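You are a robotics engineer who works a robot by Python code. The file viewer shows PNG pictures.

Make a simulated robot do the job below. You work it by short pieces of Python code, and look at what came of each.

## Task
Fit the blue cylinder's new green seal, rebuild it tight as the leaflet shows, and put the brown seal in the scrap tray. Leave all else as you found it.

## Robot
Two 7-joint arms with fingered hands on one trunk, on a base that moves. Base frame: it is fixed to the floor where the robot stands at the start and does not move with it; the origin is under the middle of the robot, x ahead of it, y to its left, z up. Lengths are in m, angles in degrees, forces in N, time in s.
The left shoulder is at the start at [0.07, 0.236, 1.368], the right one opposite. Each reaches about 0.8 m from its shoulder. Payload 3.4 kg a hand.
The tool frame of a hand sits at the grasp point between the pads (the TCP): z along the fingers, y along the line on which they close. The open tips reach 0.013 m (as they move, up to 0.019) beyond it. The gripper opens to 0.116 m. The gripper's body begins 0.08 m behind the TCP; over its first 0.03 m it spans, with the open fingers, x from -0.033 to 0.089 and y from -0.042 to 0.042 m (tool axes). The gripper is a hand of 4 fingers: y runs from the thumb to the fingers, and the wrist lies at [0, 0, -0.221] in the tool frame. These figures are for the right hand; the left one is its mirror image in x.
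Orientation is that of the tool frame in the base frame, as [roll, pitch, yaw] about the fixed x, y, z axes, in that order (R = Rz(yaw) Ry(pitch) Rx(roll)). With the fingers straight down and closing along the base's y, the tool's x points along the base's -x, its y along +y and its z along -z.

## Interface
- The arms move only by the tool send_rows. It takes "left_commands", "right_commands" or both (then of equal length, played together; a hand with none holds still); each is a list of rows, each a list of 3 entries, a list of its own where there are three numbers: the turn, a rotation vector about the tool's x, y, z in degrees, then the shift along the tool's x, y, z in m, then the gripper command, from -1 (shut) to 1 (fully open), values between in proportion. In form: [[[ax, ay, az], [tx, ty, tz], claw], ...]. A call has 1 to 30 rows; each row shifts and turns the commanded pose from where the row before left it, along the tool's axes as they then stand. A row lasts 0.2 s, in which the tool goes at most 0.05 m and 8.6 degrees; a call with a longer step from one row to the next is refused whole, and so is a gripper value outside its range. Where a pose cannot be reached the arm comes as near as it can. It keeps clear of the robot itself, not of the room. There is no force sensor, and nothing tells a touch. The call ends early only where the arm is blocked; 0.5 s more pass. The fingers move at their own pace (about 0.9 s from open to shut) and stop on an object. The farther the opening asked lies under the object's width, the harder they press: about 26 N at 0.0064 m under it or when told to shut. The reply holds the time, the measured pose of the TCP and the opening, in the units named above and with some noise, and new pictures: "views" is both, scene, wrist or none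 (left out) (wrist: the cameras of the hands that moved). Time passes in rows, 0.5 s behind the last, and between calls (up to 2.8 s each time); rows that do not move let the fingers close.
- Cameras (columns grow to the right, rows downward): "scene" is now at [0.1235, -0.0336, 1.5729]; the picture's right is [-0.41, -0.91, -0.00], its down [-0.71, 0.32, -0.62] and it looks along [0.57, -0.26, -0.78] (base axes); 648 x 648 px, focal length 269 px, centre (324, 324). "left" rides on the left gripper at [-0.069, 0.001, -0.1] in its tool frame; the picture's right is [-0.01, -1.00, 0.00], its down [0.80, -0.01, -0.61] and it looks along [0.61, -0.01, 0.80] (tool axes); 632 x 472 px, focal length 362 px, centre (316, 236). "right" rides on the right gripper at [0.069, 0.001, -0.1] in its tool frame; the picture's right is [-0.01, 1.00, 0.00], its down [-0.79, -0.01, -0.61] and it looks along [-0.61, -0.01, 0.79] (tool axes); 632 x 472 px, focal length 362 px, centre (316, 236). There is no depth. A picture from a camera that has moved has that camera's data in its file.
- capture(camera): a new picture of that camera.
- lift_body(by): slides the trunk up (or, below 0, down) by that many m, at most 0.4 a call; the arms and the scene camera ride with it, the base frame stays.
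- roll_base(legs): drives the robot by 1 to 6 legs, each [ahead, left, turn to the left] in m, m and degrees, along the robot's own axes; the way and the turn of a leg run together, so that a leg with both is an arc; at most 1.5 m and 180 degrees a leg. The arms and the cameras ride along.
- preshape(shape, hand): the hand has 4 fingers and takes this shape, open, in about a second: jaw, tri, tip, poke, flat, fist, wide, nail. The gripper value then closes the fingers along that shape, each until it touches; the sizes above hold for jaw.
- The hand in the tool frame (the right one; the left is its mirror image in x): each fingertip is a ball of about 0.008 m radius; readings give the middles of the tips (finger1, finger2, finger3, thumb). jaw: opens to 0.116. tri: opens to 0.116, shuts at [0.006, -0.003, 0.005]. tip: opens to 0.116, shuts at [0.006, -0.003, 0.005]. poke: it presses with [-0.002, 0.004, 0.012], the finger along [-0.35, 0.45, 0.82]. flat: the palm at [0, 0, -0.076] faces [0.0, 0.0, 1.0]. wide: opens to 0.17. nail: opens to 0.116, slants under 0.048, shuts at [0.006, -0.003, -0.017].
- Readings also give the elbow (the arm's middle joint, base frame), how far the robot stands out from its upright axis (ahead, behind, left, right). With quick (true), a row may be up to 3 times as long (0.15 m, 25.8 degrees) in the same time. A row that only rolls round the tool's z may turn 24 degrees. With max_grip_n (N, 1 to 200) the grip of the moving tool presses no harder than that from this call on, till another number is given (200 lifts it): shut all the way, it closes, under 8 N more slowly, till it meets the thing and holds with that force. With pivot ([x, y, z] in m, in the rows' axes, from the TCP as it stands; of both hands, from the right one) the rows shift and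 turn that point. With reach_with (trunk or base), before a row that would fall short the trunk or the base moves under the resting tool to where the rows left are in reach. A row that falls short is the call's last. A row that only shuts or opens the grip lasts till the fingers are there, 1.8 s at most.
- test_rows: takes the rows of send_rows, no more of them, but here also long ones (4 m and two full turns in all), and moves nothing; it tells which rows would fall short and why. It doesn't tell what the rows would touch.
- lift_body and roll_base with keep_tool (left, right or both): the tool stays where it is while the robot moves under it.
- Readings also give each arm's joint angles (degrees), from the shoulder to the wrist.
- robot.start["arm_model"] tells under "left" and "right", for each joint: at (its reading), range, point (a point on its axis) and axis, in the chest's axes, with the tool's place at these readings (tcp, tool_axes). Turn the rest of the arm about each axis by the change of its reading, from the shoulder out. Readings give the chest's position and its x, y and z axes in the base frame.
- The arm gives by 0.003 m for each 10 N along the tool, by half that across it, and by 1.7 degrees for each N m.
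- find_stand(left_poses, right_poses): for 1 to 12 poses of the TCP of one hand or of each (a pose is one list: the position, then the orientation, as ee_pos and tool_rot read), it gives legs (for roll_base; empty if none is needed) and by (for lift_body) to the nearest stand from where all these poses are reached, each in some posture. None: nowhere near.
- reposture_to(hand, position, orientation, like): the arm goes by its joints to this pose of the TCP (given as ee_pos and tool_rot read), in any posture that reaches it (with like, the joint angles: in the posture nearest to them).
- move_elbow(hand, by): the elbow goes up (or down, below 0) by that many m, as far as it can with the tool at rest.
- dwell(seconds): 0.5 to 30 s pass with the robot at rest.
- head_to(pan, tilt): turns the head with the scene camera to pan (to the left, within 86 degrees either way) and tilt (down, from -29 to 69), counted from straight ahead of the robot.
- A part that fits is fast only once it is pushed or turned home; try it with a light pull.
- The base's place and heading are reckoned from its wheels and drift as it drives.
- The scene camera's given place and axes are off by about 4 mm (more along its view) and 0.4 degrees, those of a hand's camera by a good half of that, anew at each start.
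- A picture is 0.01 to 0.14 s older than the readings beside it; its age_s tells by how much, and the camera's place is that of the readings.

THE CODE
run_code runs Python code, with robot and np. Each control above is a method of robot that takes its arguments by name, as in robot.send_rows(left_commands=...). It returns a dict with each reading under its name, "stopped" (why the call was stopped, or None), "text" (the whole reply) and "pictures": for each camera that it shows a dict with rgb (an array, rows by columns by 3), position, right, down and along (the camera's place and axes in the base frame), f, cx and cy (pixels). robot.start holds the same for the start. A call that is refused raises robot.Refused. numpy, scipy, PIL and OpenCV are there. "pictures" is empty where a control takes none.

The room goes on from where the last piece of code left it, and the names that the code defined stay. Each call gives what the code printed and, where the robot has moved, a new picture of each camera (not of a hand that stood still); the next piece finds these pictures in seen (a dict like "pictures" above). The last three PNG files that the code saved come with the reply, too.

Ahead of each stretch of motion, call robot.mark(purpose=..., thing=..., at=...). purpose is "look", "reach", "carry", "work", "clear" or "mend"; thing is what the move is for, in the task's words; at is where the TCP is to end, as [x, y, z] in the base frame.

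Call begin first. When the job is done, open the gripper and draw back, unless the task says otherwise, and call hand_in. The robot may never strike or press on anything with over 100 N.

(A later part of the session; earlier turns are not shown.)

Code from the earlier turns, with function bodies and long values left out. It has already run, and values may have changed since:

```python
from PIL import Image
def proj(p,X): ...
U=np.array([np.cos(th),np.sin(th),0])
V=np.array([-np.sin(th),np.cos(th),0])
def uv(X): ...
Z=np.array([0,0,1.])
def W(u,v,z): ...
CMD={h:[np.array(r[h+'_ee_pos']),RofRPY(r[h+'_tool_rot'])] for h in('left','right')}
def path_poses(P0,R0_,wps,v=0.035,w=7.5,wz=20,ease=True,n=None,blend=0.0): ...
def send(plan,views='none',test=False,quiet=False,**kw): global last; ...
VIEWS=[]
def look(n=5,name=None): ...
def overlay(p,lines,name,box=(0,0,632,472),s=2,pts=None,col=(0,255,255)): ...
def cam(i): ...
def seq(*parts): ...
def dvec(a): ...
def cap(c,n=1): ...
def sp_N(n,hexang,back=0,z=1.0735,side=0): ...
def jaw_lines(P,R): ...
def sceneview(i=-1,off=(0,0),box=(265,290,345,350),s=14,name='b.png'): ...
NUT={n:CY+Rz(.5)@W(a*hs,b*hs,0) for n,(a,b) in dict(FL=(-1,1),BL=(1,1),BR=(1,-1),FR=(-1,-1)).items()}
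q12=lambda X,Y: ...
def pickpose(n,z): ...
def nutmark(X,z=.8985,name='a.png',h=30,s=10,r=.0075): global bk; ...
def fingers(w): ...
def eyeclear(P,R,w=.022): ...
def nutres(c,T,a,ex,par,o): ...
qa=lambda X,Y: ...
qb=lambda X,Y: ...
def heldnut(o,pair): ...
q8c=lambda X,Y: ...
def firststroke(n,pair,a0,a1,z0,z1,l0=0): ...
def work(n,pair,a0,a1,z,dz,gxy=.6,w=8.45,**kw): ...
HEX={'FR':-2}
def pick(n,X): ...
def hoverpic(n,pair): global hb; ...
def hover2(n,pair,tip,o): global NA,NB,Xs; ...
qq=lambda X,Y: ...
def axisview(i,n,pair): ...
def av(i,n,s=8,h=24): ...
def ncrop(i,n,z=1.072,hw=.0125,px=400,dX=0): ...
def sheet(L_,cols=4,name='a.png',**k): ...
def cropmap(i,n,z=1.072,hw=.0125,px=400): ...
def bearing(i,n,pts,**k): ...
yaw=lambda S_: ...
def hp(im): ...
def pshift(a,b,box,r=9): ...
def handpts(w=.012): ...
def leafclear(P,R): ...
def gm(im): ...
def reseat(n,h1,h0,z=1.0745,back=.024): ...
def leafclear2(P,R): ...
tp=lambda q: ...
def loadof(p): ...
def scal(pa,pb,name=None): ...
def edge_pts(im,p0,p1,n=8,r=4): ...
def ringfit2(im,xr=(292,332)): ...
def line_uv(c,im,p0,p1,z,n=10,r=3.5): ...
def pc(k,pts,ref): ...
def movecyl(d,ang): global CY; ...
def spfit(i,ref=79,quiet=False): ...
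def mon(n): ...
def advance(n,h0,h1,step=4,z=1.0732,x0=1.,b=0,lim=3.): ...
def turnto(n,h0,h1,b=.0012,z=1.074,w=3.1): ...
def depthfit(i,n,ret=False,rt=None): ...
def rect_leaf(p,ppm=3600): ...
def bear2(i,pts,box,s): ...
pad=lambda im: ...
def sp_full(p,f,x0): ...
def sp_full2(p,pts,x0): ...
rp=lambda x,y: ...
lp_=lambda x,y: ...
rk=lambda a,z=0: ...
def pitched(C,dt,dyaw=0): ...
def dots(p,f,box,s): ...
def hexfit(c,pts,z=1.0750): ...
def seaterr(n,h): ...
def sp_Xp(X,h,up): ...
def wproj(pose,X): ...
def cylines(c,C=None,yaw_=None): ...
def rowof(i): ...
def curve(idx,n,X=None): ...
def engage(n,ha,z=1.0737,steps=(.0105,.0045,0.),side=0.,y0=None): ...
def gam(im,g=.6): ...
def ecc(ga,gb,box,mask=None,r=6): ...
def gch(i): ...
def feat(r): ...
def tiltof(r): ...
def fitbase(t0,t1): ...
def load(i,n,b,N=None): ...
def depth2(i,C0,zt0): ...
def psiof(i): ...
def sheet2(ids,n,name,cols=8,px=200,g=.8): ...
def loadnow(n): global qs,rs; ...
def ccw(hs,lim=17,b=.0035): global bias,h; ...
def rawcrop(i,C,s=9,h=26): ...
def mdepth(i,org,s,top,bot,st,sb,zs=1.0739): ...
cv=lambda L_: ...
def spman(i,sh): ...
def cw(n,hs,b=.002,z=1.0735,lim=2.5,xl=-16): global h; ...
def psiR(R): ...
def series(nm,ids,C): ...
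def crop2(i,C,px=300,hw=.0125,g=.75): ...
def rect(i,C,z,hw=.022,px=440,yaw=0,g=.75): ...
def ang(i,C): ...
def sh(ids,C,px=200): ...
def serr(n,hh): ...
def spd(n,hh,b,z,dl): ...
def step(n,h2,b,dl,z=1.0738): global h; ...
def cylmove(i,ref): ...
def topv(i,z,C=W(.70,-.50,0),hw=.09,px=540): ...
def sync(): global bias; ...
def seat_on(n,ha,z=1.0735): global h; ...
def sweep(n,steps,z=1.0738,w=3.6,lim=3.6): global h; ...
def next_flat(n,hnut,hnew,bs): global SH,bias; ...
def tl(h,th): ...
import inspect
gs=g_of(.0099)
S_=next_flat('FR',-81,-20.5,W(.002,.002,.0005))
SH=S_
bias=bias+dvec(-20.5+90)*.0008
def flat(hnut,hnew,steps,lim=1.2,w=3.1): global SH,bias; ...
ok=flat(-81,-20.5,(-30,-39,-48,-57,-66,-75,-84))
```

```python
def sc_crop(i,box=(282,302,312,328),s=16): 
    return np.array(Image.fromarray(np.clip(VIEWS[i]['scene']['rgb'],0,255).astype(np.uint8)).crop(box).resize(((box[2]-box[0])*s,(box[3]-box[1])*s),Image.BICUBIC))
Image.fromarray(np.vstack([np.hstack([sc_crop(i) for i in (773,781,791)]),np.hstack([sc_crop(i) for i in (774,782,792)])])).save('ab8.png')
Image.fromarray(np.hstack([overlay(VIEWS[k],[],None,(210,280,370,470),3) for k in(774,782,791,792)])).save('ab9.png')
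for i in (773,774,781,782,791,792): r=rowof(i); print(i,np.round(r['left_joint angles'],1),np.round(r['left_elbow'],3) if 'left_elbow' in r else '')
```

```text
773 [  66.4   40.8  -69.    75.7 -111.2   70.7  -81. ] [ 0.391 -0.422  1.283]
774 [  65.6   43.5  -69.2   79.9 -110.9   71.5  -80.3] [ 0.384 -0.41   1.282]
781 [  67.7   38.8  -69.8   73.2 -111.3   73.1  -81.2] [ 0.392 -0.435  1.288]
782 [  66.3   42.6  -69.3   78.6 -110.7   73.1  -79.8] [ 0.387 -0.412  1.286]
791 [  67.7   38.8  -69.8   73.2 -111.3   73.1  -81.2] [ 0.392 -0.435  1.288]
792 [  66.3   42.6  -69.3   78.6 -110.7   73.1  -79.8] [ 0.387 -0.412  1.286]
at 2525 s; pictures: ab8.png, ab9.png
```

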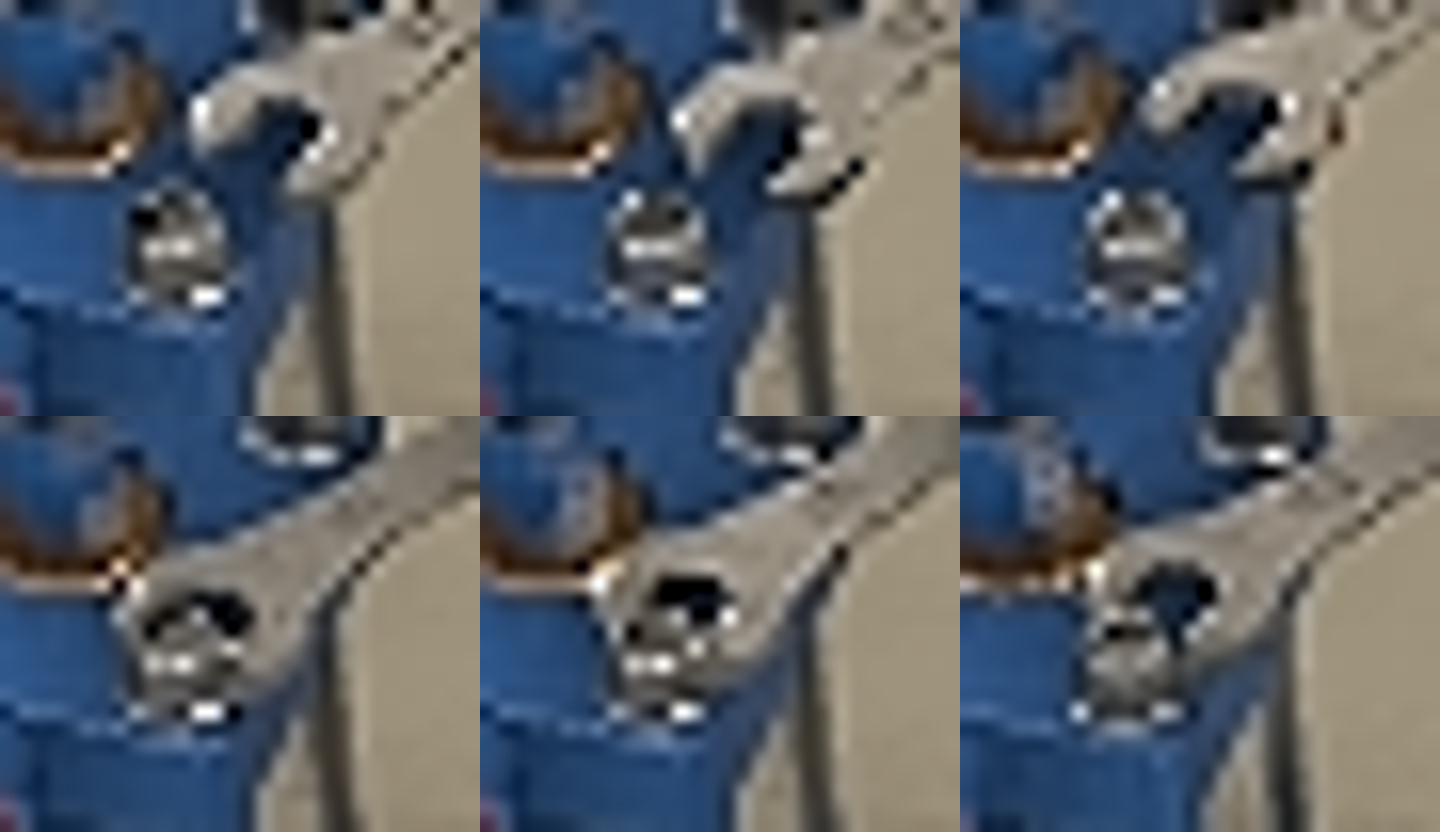

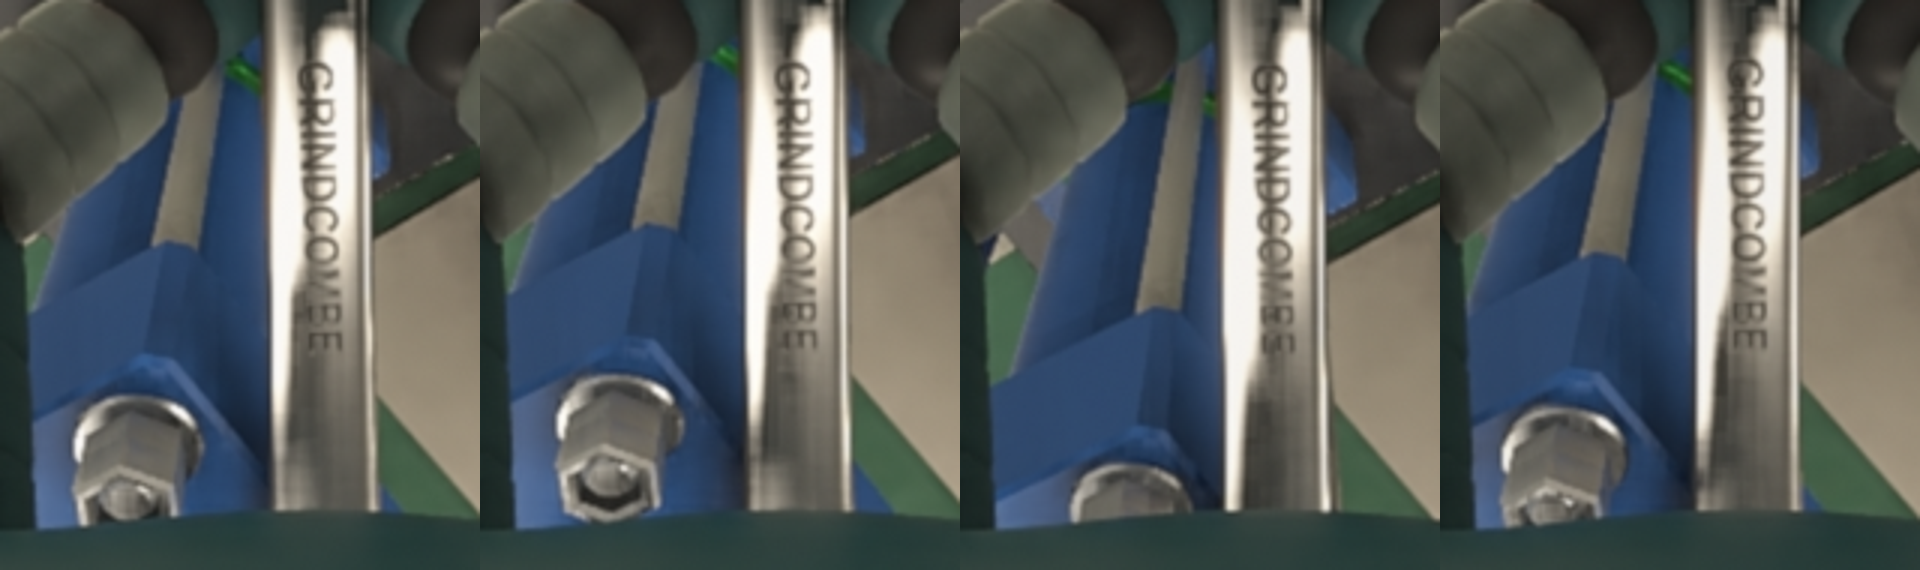

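```python
robot.mark(purpose='mend',thing='draw the spanner back from the front-right nut',at=[float(x) for x in sp_N('FR',-20.5,.024)[0]])
send(seq((path_poses(*CMD['left'],[sp_N('FR',-20.5,.023,1.0745)],n=3,ease=False),gs)),quiet=True); p=mon('FR'); S_=spfit(len(VIEWS)-1); print(serr('FR',-20.5))
for i in (-1,): VIEWS[i]['scene']=cap('scene',16)
Image.fromarray(np.hstack([sc_crop(i) for i in (781,791,-1)])).save('ac1.png')
sceneview(off=(-.9,-3.55),box=(280,298,330,330),s=20,name='ac2.png')
```

```text
view 793
  cmd -20.5 jaw -18.3 lag [-0.7  0.4 -1.6] seat-nut [  21.6    6.5 1073.3] ring px [-3.7 -3.4] tips [ 16.3   6.2  -4.8 -13. ] tilt [ 3.  -1.3]
793 [('GR', [0.9, -5.4], 0.61), ('IN', [2.0, -6.0], 0.7), ('CO', [2.8, -6.7], 0.61), ('BE', [3.6, -7.8], 0.65)] ring [-3.74 -3.37  0.38] rot [-0.16 -1.91 -1.68] seat [118.9  -4.  -47.4]
[  22.4    0.6 1073.2]
jaw seat [ 0.6657 -0.489   1.0732]
at 2526 s; pictures: scene, left, ac1.png, ac2.png
```

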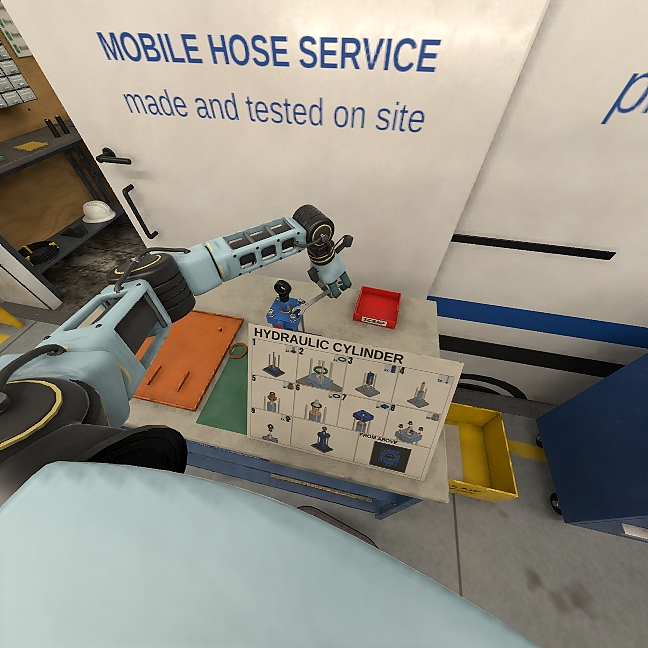

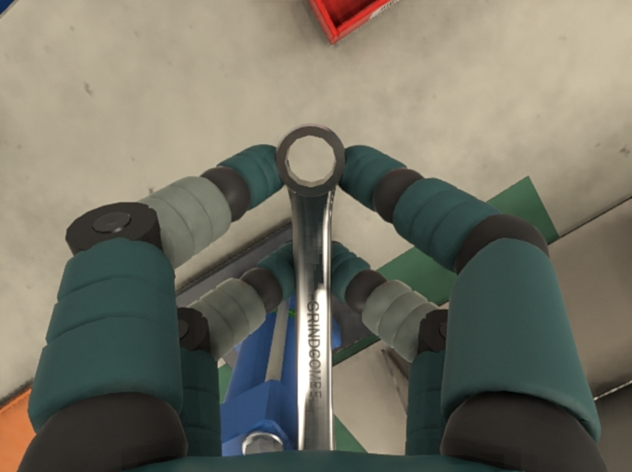

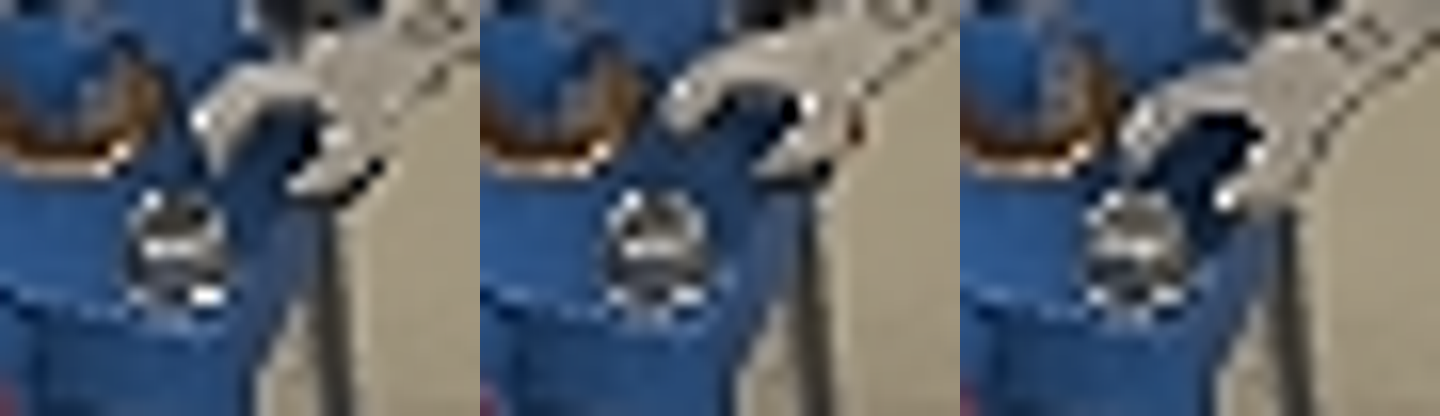

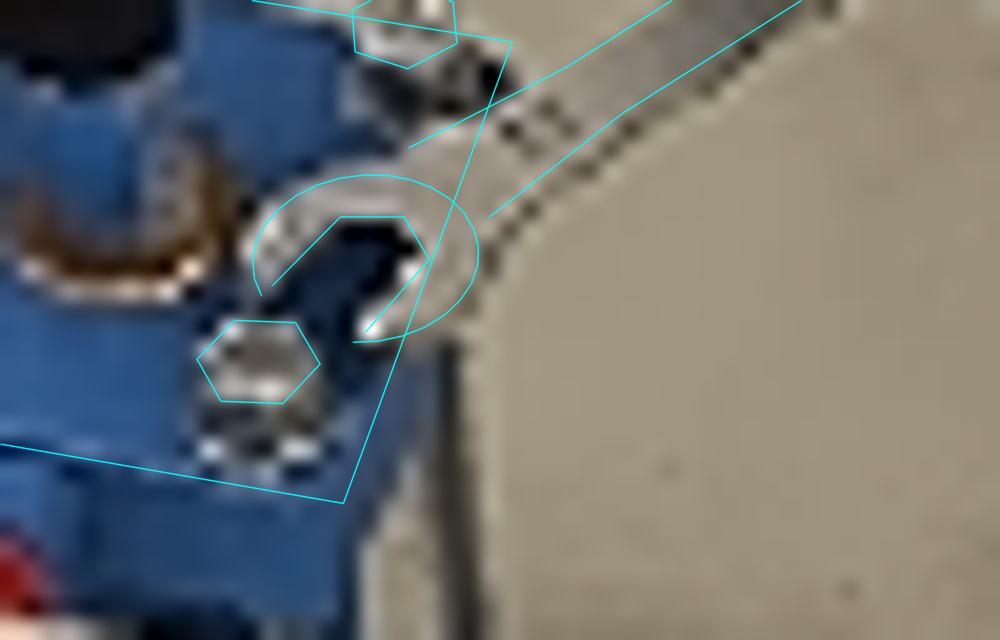

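```python
SH=spfit(793,quiet=True); bias=W(0,0,0)
hv=sp_Xp(W(.695,-.505,1.141),-42,15)
poses=path_poses(*CMD['left'],[sp_N('FR',-22,.03,1.092),hv],v=.022,w=6,blend=.7)
print(len(poses),[round(1000*min(np.linalg.norm(np.maximum(np.abs(uv(x_)-[.675,-.454,1.133])-[.009,.021,.021],0)) for x_ in np.vstack(jaw_lines(*q)))) for q in poses],[uv(P+R@SH['nut']).round(3).tolist() for P,R in poses])
tt=send(seq((poses,gs)),test=True)
if 'every row' in tt['text']:
    robot.mark(purpose='look',thing='flats of the front-right flange nut',at=[float(x) for x in hv[0]])
    send(seq((poses,gs)),quiet=True); p=look(10); i=len(VIEWS)-1; p['load']=20; c=cam(i); _=spfit(i)
    print({n:proj(c,NUT[n]+Z*1.0755).round().tolist() for n in NUT})
    overlay(p,[],'ac3.png',(235,365,385,460),8)
    for n in('FR','BR'): depthfit(i,n,rt=3.1)
```

```text
6 [33, 23, 8, 11, 15, 18] [[0.666, -0.491, 1.079], [0.672, -0.493, 1.09], [0.679, -0.496, 1.107], [0.685, -0.5, 1.122], [0.692, -0.503, 1.134], [0.695, -0.505, 1.141]]
every row is in reach
left fingertips at the last pose, as now bent (base frame): [[0.667, -0.746, 1.098], [0.637, -0.721, 1.099], [0.627, -0.728, 1.099], [0.643, -0.763, 1.099]]
view 794
794 [('GR', [1.1, -5.7], 0.43), ('IN', [1.8, -6.2], 0.5), ('CO', [2.5, -6.8], 0.57), ('BE', [3.8, -7.9], 0.63)] ring [-3.77 -3.77  0.51] rot [-0.21 -1.83 -1.65] seat [118.7  -4.  -47.5]
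{'FL': [281.0, 453.0], 'BL': [221.0, 419.0], 'BR': [286.0, 387.0], 'FR': [345.0, 426.0]}
794 FR ang 62 centre [ 0.6464 -0.4834] bearing 43.7 r 5.43 depth 0.74 tip r 3.1 side -0.25 score 0.23
794 BR ang 57 centre [ 0.704  -0.4866] bearing 20.4 r 6.08 depth 0.54 tip r 3.1 side 0.43 score 0.25
at 2528 s; pictures: scene, left, ac3.png
```

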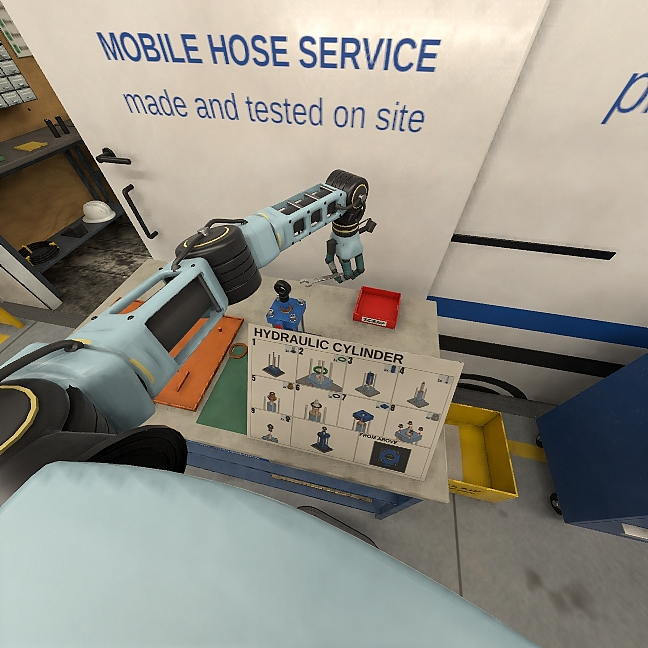

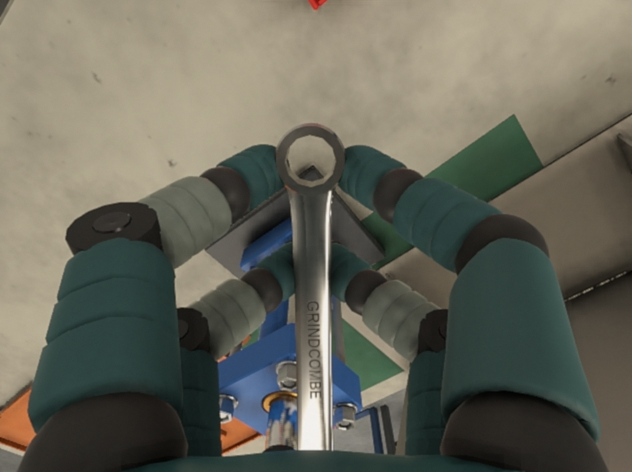

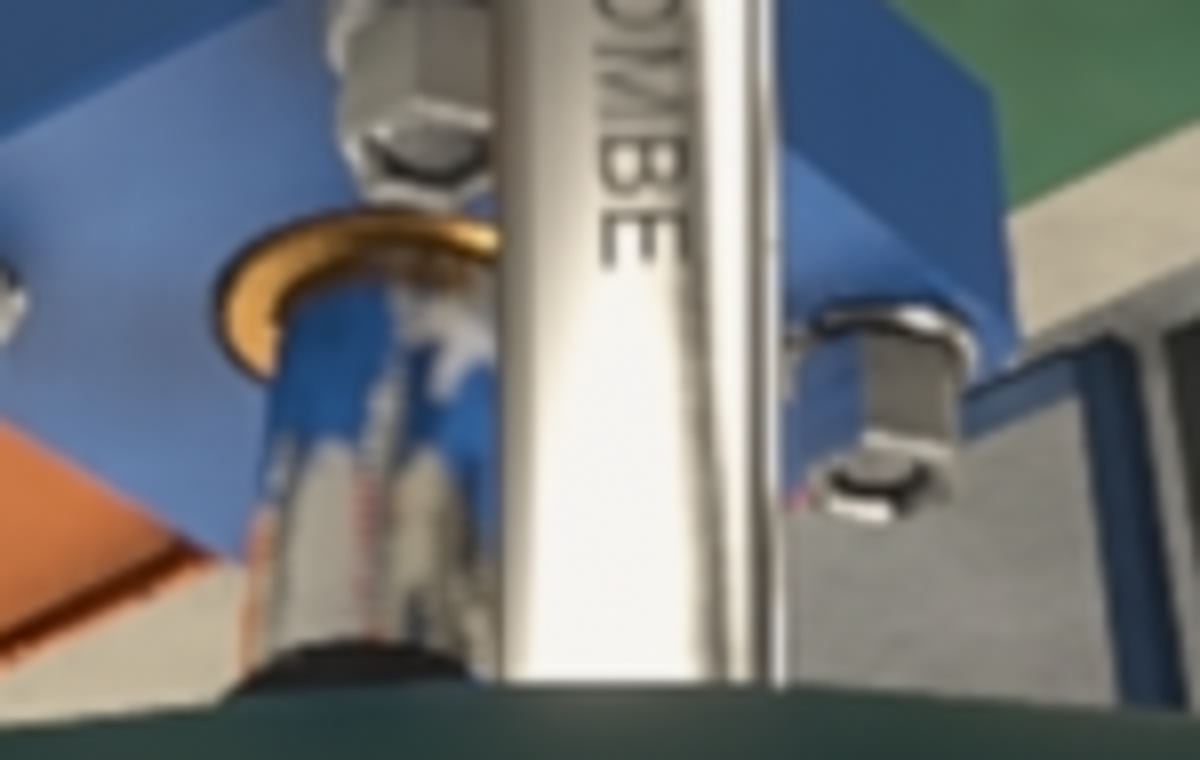

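```python
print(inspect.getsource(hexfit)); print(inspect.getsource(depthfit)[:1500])
p2=look(20); i=len(VIEWS)-1; p2['load']=20; c=cam(i)
im=overlay(p2,[],None,(325,395,365,440),24); Image.fromarray(np.hstack([gam(im,.8),gam(overlay(VIEWS[763],[],None,(325,395,365,445),24)[:1080],.8)])).save('ac4.png')
```

```text
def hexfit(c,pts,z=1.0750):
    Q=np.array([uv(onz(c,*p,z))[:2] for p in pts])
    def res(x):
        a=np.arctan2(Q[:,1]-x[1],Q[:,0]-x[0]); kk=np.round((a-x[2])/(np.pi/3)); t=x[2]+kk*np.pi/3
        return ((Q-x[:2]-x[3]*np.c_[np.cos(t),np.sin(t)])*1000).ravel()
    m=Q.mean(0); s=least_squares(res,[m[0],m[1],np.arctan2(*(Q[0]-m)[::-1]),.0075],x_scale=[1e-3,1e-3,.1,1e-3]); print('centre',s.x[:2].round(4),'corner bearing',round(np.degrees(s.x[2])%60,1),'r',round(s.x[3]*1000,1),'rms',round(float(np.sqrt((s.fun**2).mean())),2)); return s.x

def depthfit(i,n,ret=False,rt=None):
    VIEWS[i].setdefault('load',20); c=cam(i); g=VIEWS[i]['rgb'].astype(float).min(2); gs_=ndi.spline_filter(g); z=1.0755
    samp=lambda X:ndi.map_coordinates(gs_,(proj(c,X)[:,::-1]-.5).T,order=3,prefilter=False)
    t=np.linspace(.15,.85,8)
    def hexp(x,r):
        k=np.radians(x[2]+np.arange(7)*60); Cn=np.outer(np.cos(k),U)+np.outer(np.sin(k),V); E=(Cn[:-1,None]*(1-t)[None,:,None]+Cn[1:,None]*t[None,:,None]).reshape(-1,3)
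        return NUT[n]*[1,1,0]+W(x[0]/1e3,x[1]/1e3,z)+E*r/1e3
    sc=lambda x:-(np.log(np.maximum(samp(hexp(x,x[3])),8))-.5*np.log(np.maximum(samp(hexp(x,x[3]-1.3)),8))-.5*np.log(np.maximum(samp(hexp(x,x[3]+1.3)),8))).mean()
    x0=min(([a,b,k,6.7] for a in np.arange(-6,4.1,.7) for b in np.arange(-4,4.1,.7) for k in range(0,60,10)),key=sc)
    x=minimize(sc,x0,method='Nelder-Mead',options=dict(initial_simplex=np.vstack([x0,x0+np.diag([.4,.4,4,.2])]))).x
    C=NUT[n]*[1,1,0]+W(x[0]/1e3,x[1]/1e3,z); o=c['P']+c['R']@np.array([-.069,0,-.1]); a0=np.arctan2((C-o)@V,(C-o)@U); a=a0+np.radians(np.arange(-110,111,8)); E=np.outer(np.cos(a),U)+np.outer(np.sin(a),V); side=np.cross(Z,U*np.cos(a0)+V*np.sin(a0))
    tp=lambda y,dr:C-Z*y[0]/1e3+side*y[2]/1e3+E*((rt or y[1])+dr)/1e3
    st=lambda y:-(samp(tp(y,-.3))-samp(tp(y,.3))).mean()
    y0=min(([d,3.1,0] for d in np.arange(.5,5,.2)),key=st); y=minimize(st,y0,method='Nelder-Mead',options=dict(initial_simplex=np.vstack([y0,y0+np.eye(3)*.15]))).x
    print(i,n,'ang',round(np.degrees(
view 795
at 2528 s; pictures: ac4.png
```

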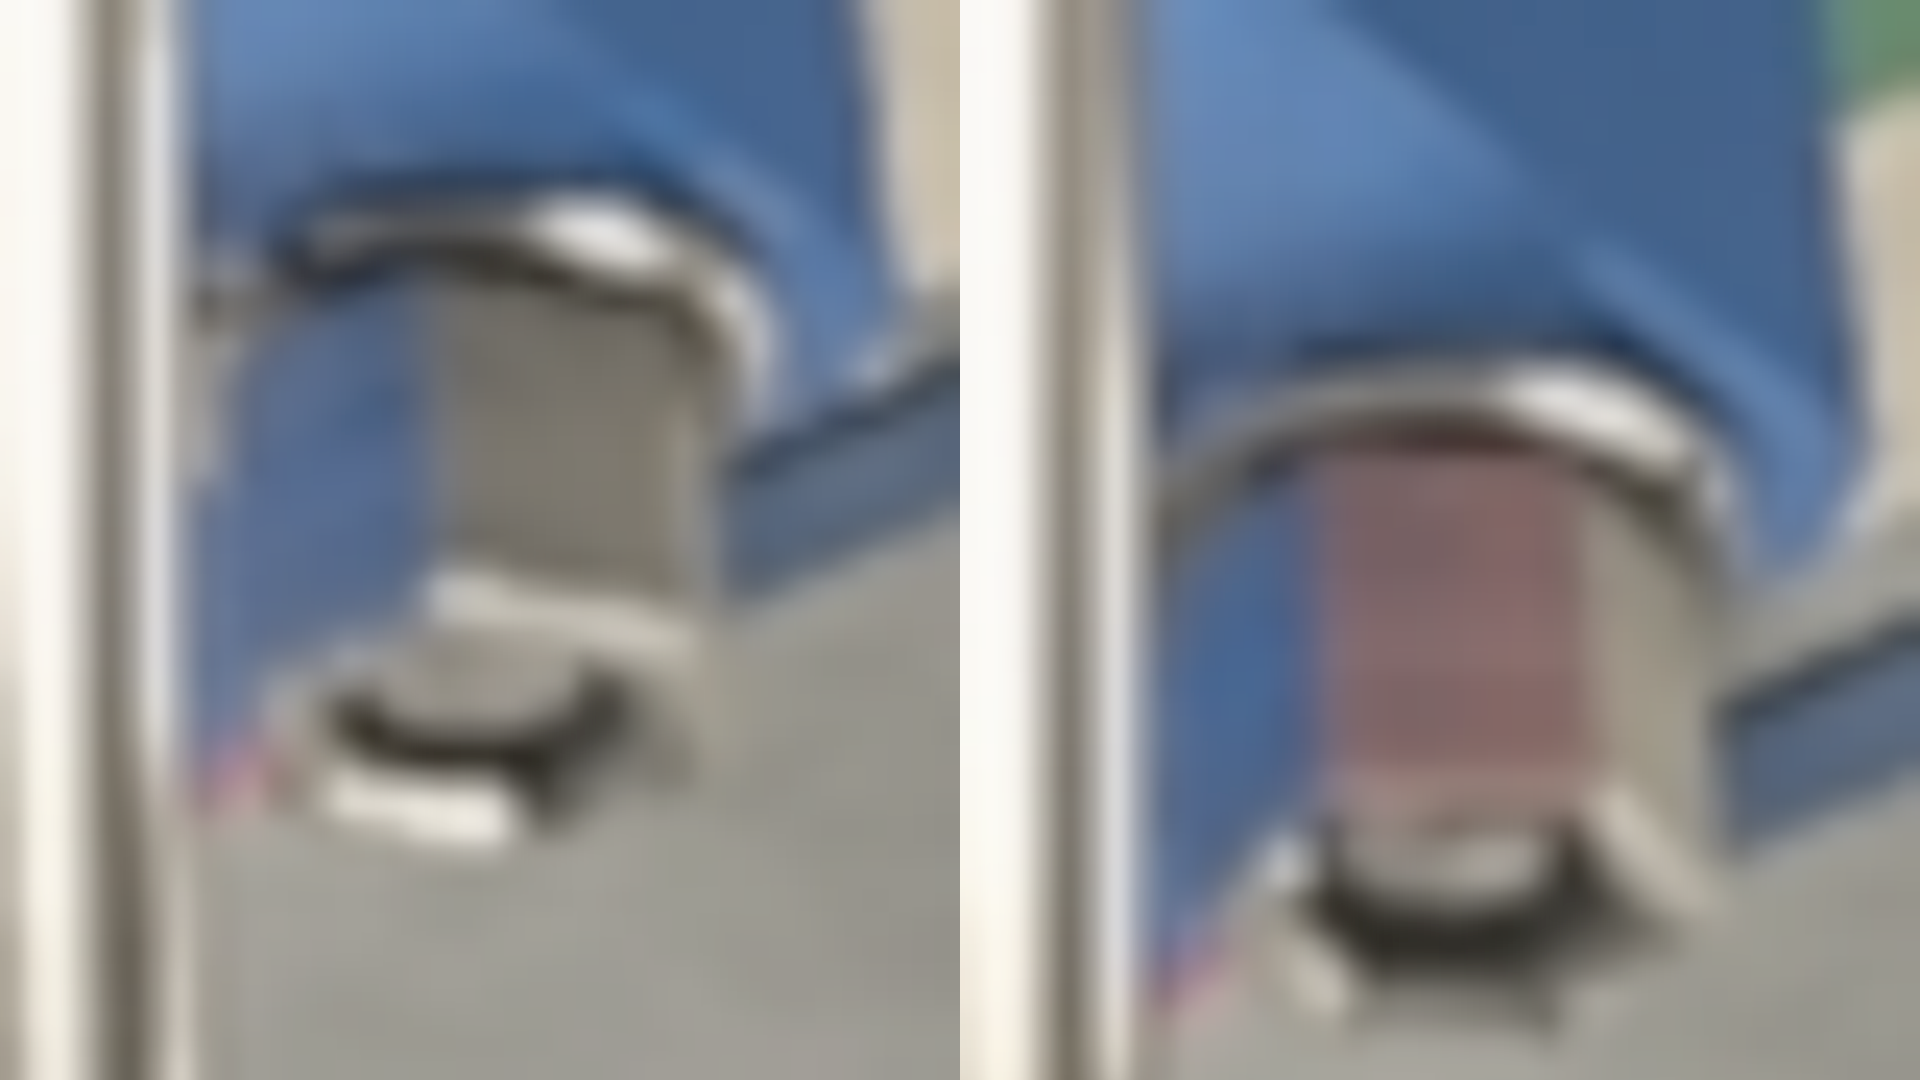

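```python
x=hexfit(c,[(325+a/24,395+b/24) for a,b in[(432,590),(690,638),(515,835),(305,800)]])
x=hexfit(c,[(325+a/24,395+b/24) for a,b in[(432,590),(690,638),(515,835),(305,800),(225,690),(722,770)]])
c0=cam(763); x0=hexfit(c0,[(325+(a-960)/24,395+b/24) for a,b in[(1320,790),(1595,795),(1715,915),(1555,1025),(1345,1010)]])
for cc in (c,c0): o_=np.array(cc['position'])-NUT['FR']; print('view azimuth',np.degrees(np.arctan2(o_@V,o_@U)))
```

```text
centre [ 0.645  -0.4825] corner bearing 29.7 r 6.7 rms 0.27
centre [ 0.6449 -0.4823] corner bearing 30.4 r 6.9 rms 0.41
centre [ 0.6424 -0.4804] corner bearing 47.5 r 6.8 rms 0.38
view azimuth -36.72051903691694
view azimuth -37.126586312921
at 2528 s; pictures: none, as the robot has not moved
```

```python
SH=spfit(795); hf_=-29.5; HEX['FR']=hf_; bias=W(.001,.001,.001)
t0=sp_N('FR',hf_,.024,1.0745)
b=path_poses(*CMD['left'],[sp_N('FR',hf_,.036,1.098),t0],v=.02,w=6,blend=.7); print([round(1000*min(np.linalg.norm(np.maximum(np.abs(uv(x_)-[.675,-.454,1.133])-[.009,.021,.021],0)) for x_ in np.vstack(jaw_lines(*q)))) for q in b])
robot.mark(purpose='reach',thing='front-right flange nut, with the spanner',at=[float(x) for x in sp_N('FR',hf_)[0]])
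send(seq((b+b[-1:],gs)),quiet=True); p=mon('FR'); i=len(VIEWS)-1; S_=spfit(i); print(serr('FR',hf_)); sceneview(off=(-.9,-3.55),box=(280,298,330,330),s=20,name='ac5.png')
```

```text
795 [('GR', [1.1, -5.7], 0.42), ('IN', [1.8, -6.2], 0.5), ('CO', [2.5, -6.8], 0.57), ('BE', [3.8, -7.9], 0.63)] ring [-3.77 -3.76  0.51] rot [-0.21 -1.83 -1.65] seat [118.7  -4.  -47.5]
[16, 14, 13, 23, 33, 39]
view 796
  cmd -29.5 jaw -27.0 lag [0.3 1.1 2.2] seat-nut [  23.4    7.3 1077.2] ring px [-3.8 -3.5] tips [ 16.3   6.2  -4.8 -13. ] tilt [ 3.  -1.2]
796 [('GR', [0.7, -5.8], 0.44), ('IN', [1.6, -6.3], 0.59), ('CO', [2.2, -7.0], 0.61), ('BE', [3.8, -8.0], 0.66)] ring [-3.77 -3.54  0.49] rot [-0.29 -1.85 -1.56] seat [118.9  -3.8 -47.4]
[  24.6    0.8 1077.3]
jaw seat [ 0.6663 -0.4931  1.0773]
at 2529 s; pictures: scene, left, ac5.png
```

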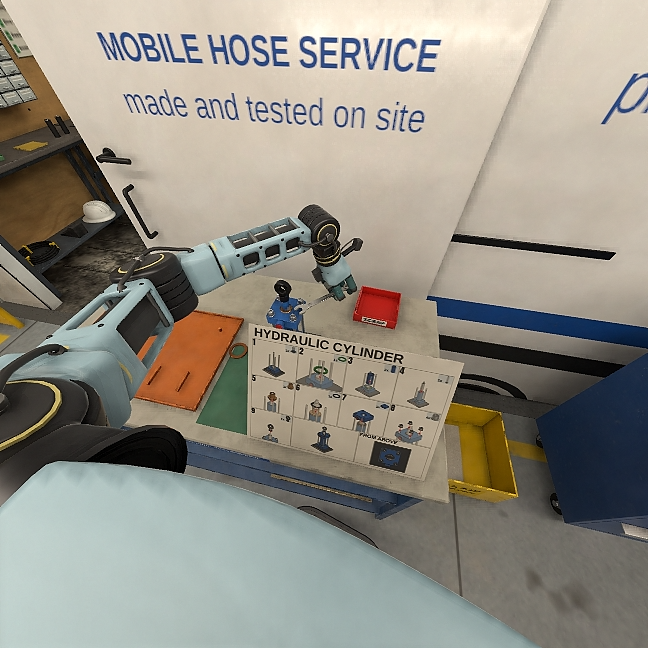

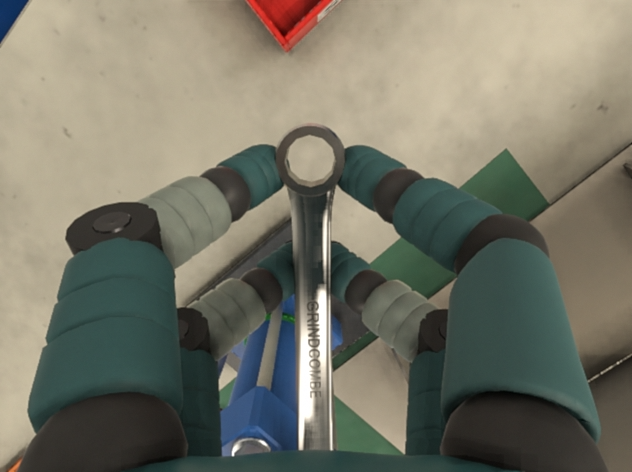

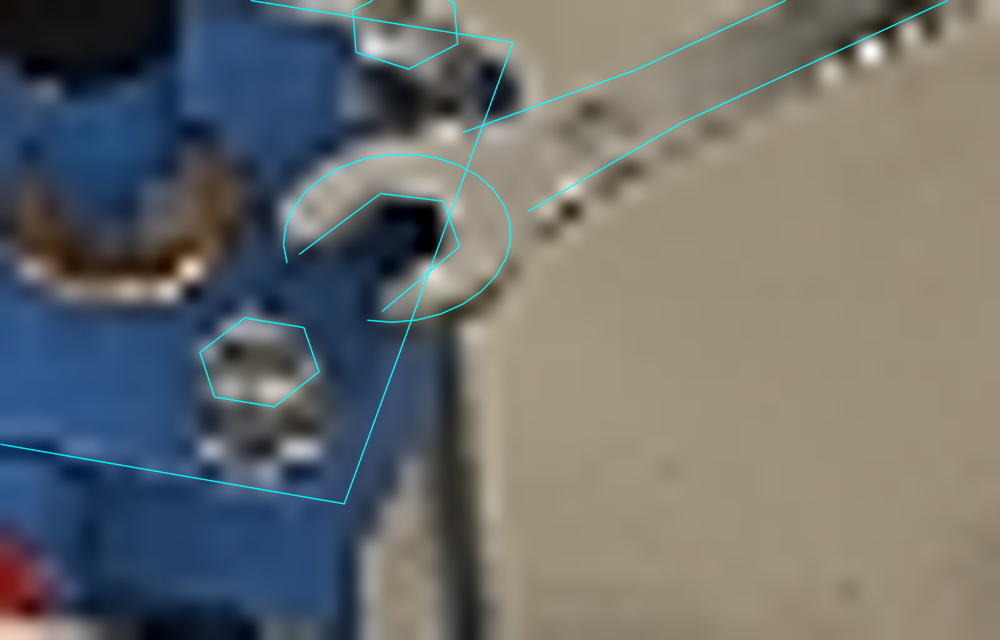

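```python
SH=spfit(796,quiet=True); sync(); bias=bias-Z*.0005
robot.mark(purpose='work',thing='tighten the front-right flange nut with the spanner',at=[float(x) for x in sp_N('FR',-84)[0]])
if seat_on('FR',hf_,z=1.0738): sweep('FR',[(x,.0025,0) for x in(-38,-46,-54,-62,-70,-77,-84)],z=1.0738,w=3,lim=1.2)
sceneview(off=(-.9,-3.55),box=(280,298,330,330),s=20,name='ac6.png')
```

```text
bias [1.9 1.4 3.8]
view 797
  cmd -29.5 jaw -28.4 lag [ 0.6 -0.1 -0.8] seat-nut [   9.8    3.2 1073.8] ring px [-4.  -3.6] tips [ 16.3   6.2  -5.2 -13. ] tilt [ 2.9 -1.2]
[  10.1   -0.2 1073.8]
view 798
  cmd -29.5 jaw -29.1 lag [ 1.9 -0.3 -1.3] seat-nut [   3.8    1.6 1073.3] ring px [-3.7 -3.6] tips [ 16.3   6.9  -5.2 -13. ] tilt [ 3.  -1.2]
[   3.8   -0.7 1073.2]
view 799
  cmd -38.0 jaw -37.1 lag [1.6 0.9 0.4] seat-nut [   4.     2.3 1073.8] ring px [-3.8 -3.4] tips [ 16.3   6.9  -5.2 -13. ] tilt [ 3.  -1.2]
   load (-37.1, 0.18, -0.02, -3.8)
view 800
  cmd -46.0 jaw -45.3 lag [ 1.3  0.3 -1. ] seat-nut [   3.7    1.4 1073.2] ring px [-3.7 -3.4] tips [ 16.3   6.1  -5.2 -13. ] tilt [ 2.8 -1.1]
   load (-45.3, 0.07, -0.2, -3.7)
view 801
  cmd -54.0 jaw -54.1 lag [ 1.3 -1.6 -1.8] seat-nut [   3.8    0.4 1072.3] ring px [-2.8 -4. ] tips [ 16.3   7.1  -6.2 -13. ] tilt [ 2.9 -1.2]
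   load (-54.1, 0.15, -0.08, -2.8)
view 802
  cmd -62.0 jaw -61.8 lag [-0.8 -0.8 -1.5] seat-nut [   1.9    0.3 1072.9] ring px [-3.2 -4.6] tips [ 16.3   6.1  -6.2 -13. ] tilt [ 2.8 -1.2]
   load (-61.8, 0.09, -0.1, -3.2)
view 803
  cmd -70.0 jaw -69.6 lag [ 2.9 -0.3 -2.2] seat-nut [   5.3    1.  1072.3] ring px [-3.  -3.8] tips [ 16.3   6.9  -6.2 -13. ] tilt [ 2.8 -1.1]
   load (-69.6, 0.1, -0.22, -3.0)
view 804
  cmd -77.0 jaw -76.2 lag [ 2.2  0.7 -0.9] seat-nut [   4.6    1.1 1072.3] ring px [-3.1 -3.3] tips [ 16.    5.8  -6.2 -13. ] tilt [ 2.8 -1.4]
   load (-76.2, 0.18, 0.07, -3.1)
view 805
  cmd -84.0 jaw -83.6 lag [ 2.3  0.  -0.6] seat-nut [   4.7    1.3 1072. ] ring px [-2.7 -3.1] tips [ 15.1   5.8  -6.2 -14.5] tilt [ 2.7 -1.6]
   load (-83.6, 0.2, 0.28, -2.7)
jaw seat [ 0.6442 -0.4865  1.073 ]
at 2540 s; pictures: scene, left, ac6.png
```

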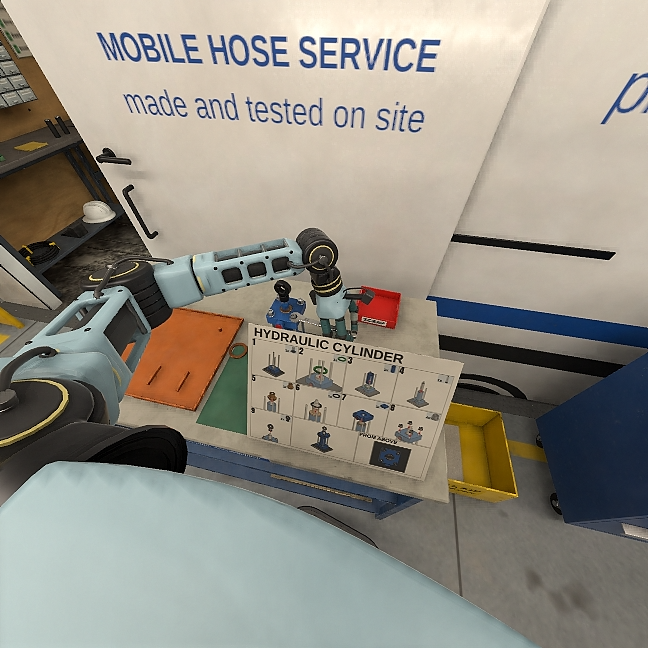

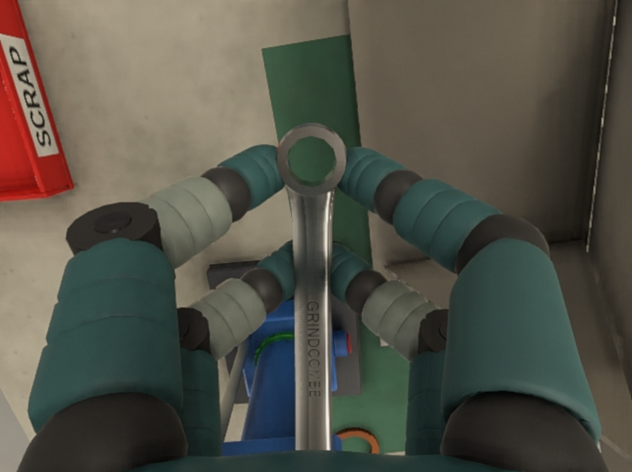

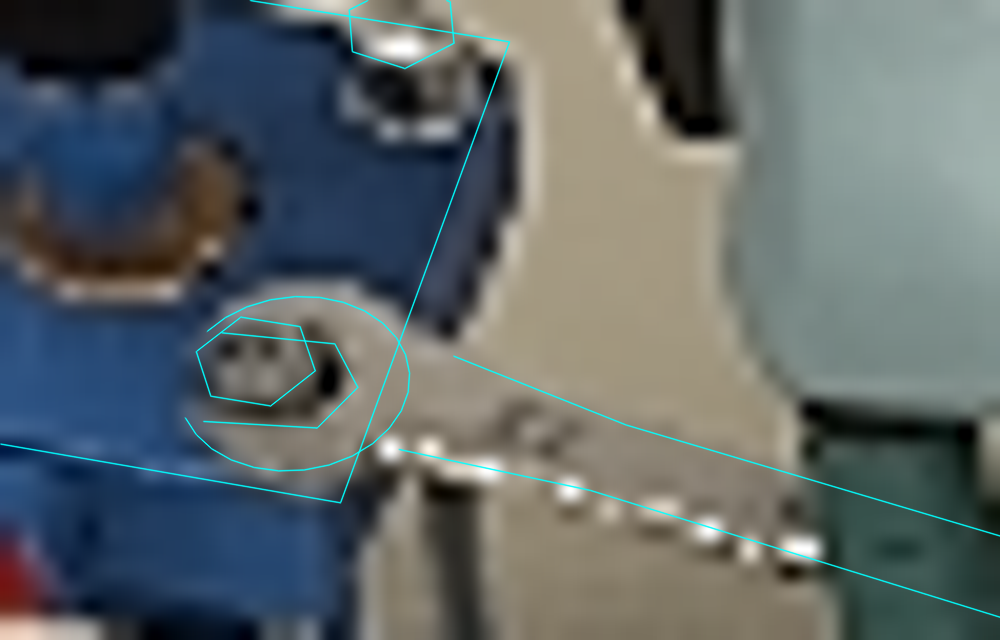

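```python
bias=W(.0015,-.0005,.001)
S_=next_flat('FR',-83,-23.5,W(.0016,.0005,.002)); 
if np.linalg.norm(S_['nut']-SH['nut'])<.003: SH=S_
print(serr('FR',-23.5)); VIEWS[-1]['scene']=cap('scene',16)
Image.fromarray(np.hstack([sc_crop(i) for i in (773,781,791,796,-1)])).save('ac7.png')
sceneview(off=(-.9,-3.55),box=(280,298,330,330),s=20,name='ac8.png')
```

```text
view 806
  cmd -23.5 jaw -21.4 lag [1.4 0.  0.3] seat-nut [  25.2    7.6 1075.3] ring px [-2.3 -2.4] tips [ 15.1   5.8  -6.5 -14.5] tilt [ 3.1 -1.2]
806 [('GR', [0.1, -4.7], 0.52), ('IN', [0.9, -5.2], 0.67), ('CO', [1.5, -5.8], 0.62), ('BE', [2.1, -6.7], 0.8)] ring [-2.28 -2.39  0.24] rot [-0.25 -1.68 -0.91] seat [119.1  -2.5 -47.9]
[  26.3    0.8 1075.3]
jaw seat [ 0.669  -0.4914  1.0753]
at 2544 s; pictures: scene, left, ac8.png
```

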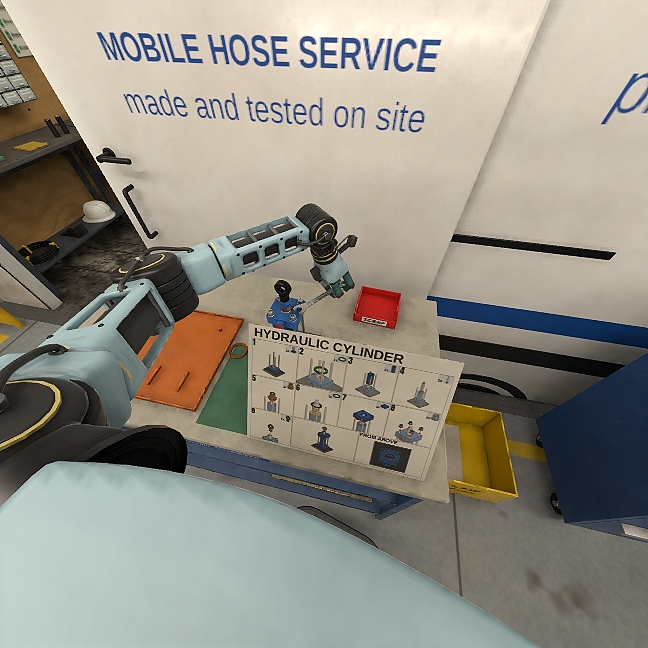

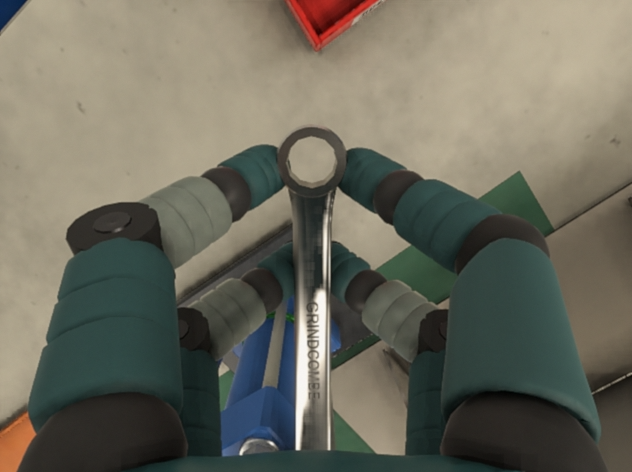

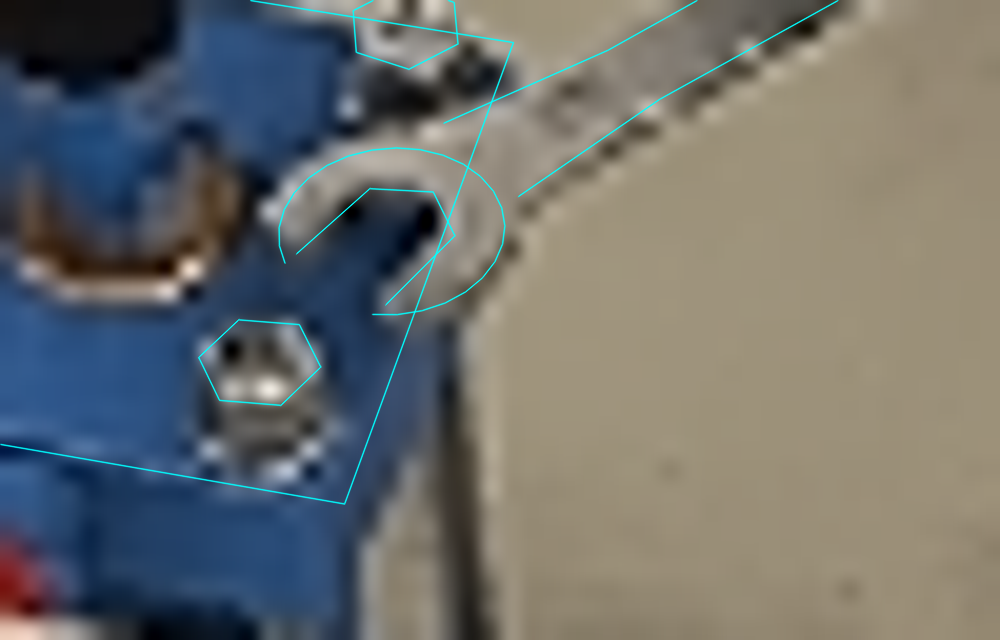

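```python
bias=bias+dvec(-23.5)*.0005+Z*.0003
if seat_on('FR',-23.5,z=1.0738): sweep('FR',[(x,.0022,0) for x in(-30,-36,-42,-48,-54,-60,-66,-72,-78,-84)],z=1.0738,w=3,lim=1.6)
sceneview(off=(-.9,-3.55),box=(280,298,330,330),s=20,name='ac9.png')
```

```text
view 807
  cmd -23.5 jaw -22.3 lag [-1.1 -0.1  0.2] seat-nut [   8.4    3.2 1073.7] ring px [-2.6 -3.6] tips [ 15.1   5.8  -6.5 -14.3] tilt [ 3.1 -1.2]
[   8.5    0.4 1074. ]
view 808
  cmd -23.5 jaw -23.1 lag [ 1.  -0.3  0.2] seat-nut [   3.3    1.  1074.8] ring px [-2.5 -4. ] tips [ 15.1   5.8  -6.5 -14.3] tilt [ 3.  -1.2]
[   2.9   -0.3 1074. ]
view 809
  cmd -30.0 jaw -29.2 lag [0.  0.6 0.2] seat-nut [   2.6    1.3 1074.5] ring px [-2.3 -4. ] tips [ 15.1   5.8  -5.6 -14.3] tilt [ 3.2 -1.2]
   load (-29.2, 0.31, 0.14, -2.3)
view 810
  cmd -36.0 jaw -35.3 lag [ 0.3  0.3 -0.6] seat-nut [   2.8    1.2 1073.9] ring px [-2.7 -3.8] tips [ 15.1   5.8  -5.6 -14.3] tilt [ 3.1 -1. ]
   load (-35.3, 0.36, -0.12, -2.7)
view 811
  cmd -42.0 jaw -41.9 lag [ 0.9 -1.3 -1.2] seat-nut [   3.7    0.6 1073.2] ring px [-3.1 -5.1] tips [ 15.1   5.8  -5.6 -14.3] tilt [ 3.4 -1.6]
   load (-41.9, 0.43, 0.51, -3.1)
view 812
  cmd -48.0 jaw -47.5 lag [-0.3 -0.3  0.5] seat-nut [   2.5    0.9 1074.3] ring px [-2.9 -4.9] tips [ 15.1   5.8  -5.6 -14.3] tilt [ 3.3 -1.6]
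   load (-47.5, 0.41, 0.43, -2.9)
view 813
  cmd -54.0 jaw -53.2 lag [-0.7  0.5  0. ] seat-nut [   2.3    1.1 1073.8] ring px [-3.3 -5.6] tips [ 15.1   5.8  -5.6 -12.8] tilt [ 3.4 -1.9]
   load (-53.2, 0.53, 0.72, -3.3)
view 814
  cmd -60.0 jaw -58.5 lag [0.1 2.2 0.7] seat-nut [   2.9    1.9 1074.1] ring px [-3.4 -4.6] tips [ 15.1   5.8  -5.6 -12.8] tilt [ 3.3 -1.6]
   load (-58.5, 0.54, 0.36, -3.4)
view 815
  cmd -66.0 jaw -64.6 lag [0.6 1.7 0.4] seat-nut [   3.2    1.  1073.7] ring px [-3.8 -4.3] tips [ 15.1   5.8  -5.6 -12.8] tilt [ 3.2 -1.1]
   load (-64.6, 0.5, -0.2, -3.8)
view 816
  cmd -72.0 jaw -70.7 lag [0.6 1.5 0.4] seat-nut [   2.9    0.3 1073.9] ring px [-3.8 -2.8] tips [ 15.1   5.8  -5.6 -12.8] tilt [ 3.4 -0.8]
   load (-70.7, 0.66, -0.57, -3.8)
view 817
  cmd -78.0 jaw -76.2 lag [0.5 2.9 1. ] seat-nut [   2.8    1.1 1073.6] ring px [-4.  -2.6] tips [ 15.1   5.8  -5.6 -12.8] tilt [ 3.4 -0.8]
   load (-76.2, 0.64, -0.63, -4.0)
view 818
  cmd -84.0 jaw -82.4 lag [0.2 2.  1.9] seat-nut [   2.3    0.8 1074.3] ring px [-4.7 -2.1] tips [ 15.1   5.8  -5.6 -13. ] tilt [ 3.6 -1. ]
   load (-82.4, 0.86, -0.57, -4.7)
jaw seat [ 0.6461 -0.4843  1.0748]
at 2555 s; pictures: scene, left, ac9.png
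```

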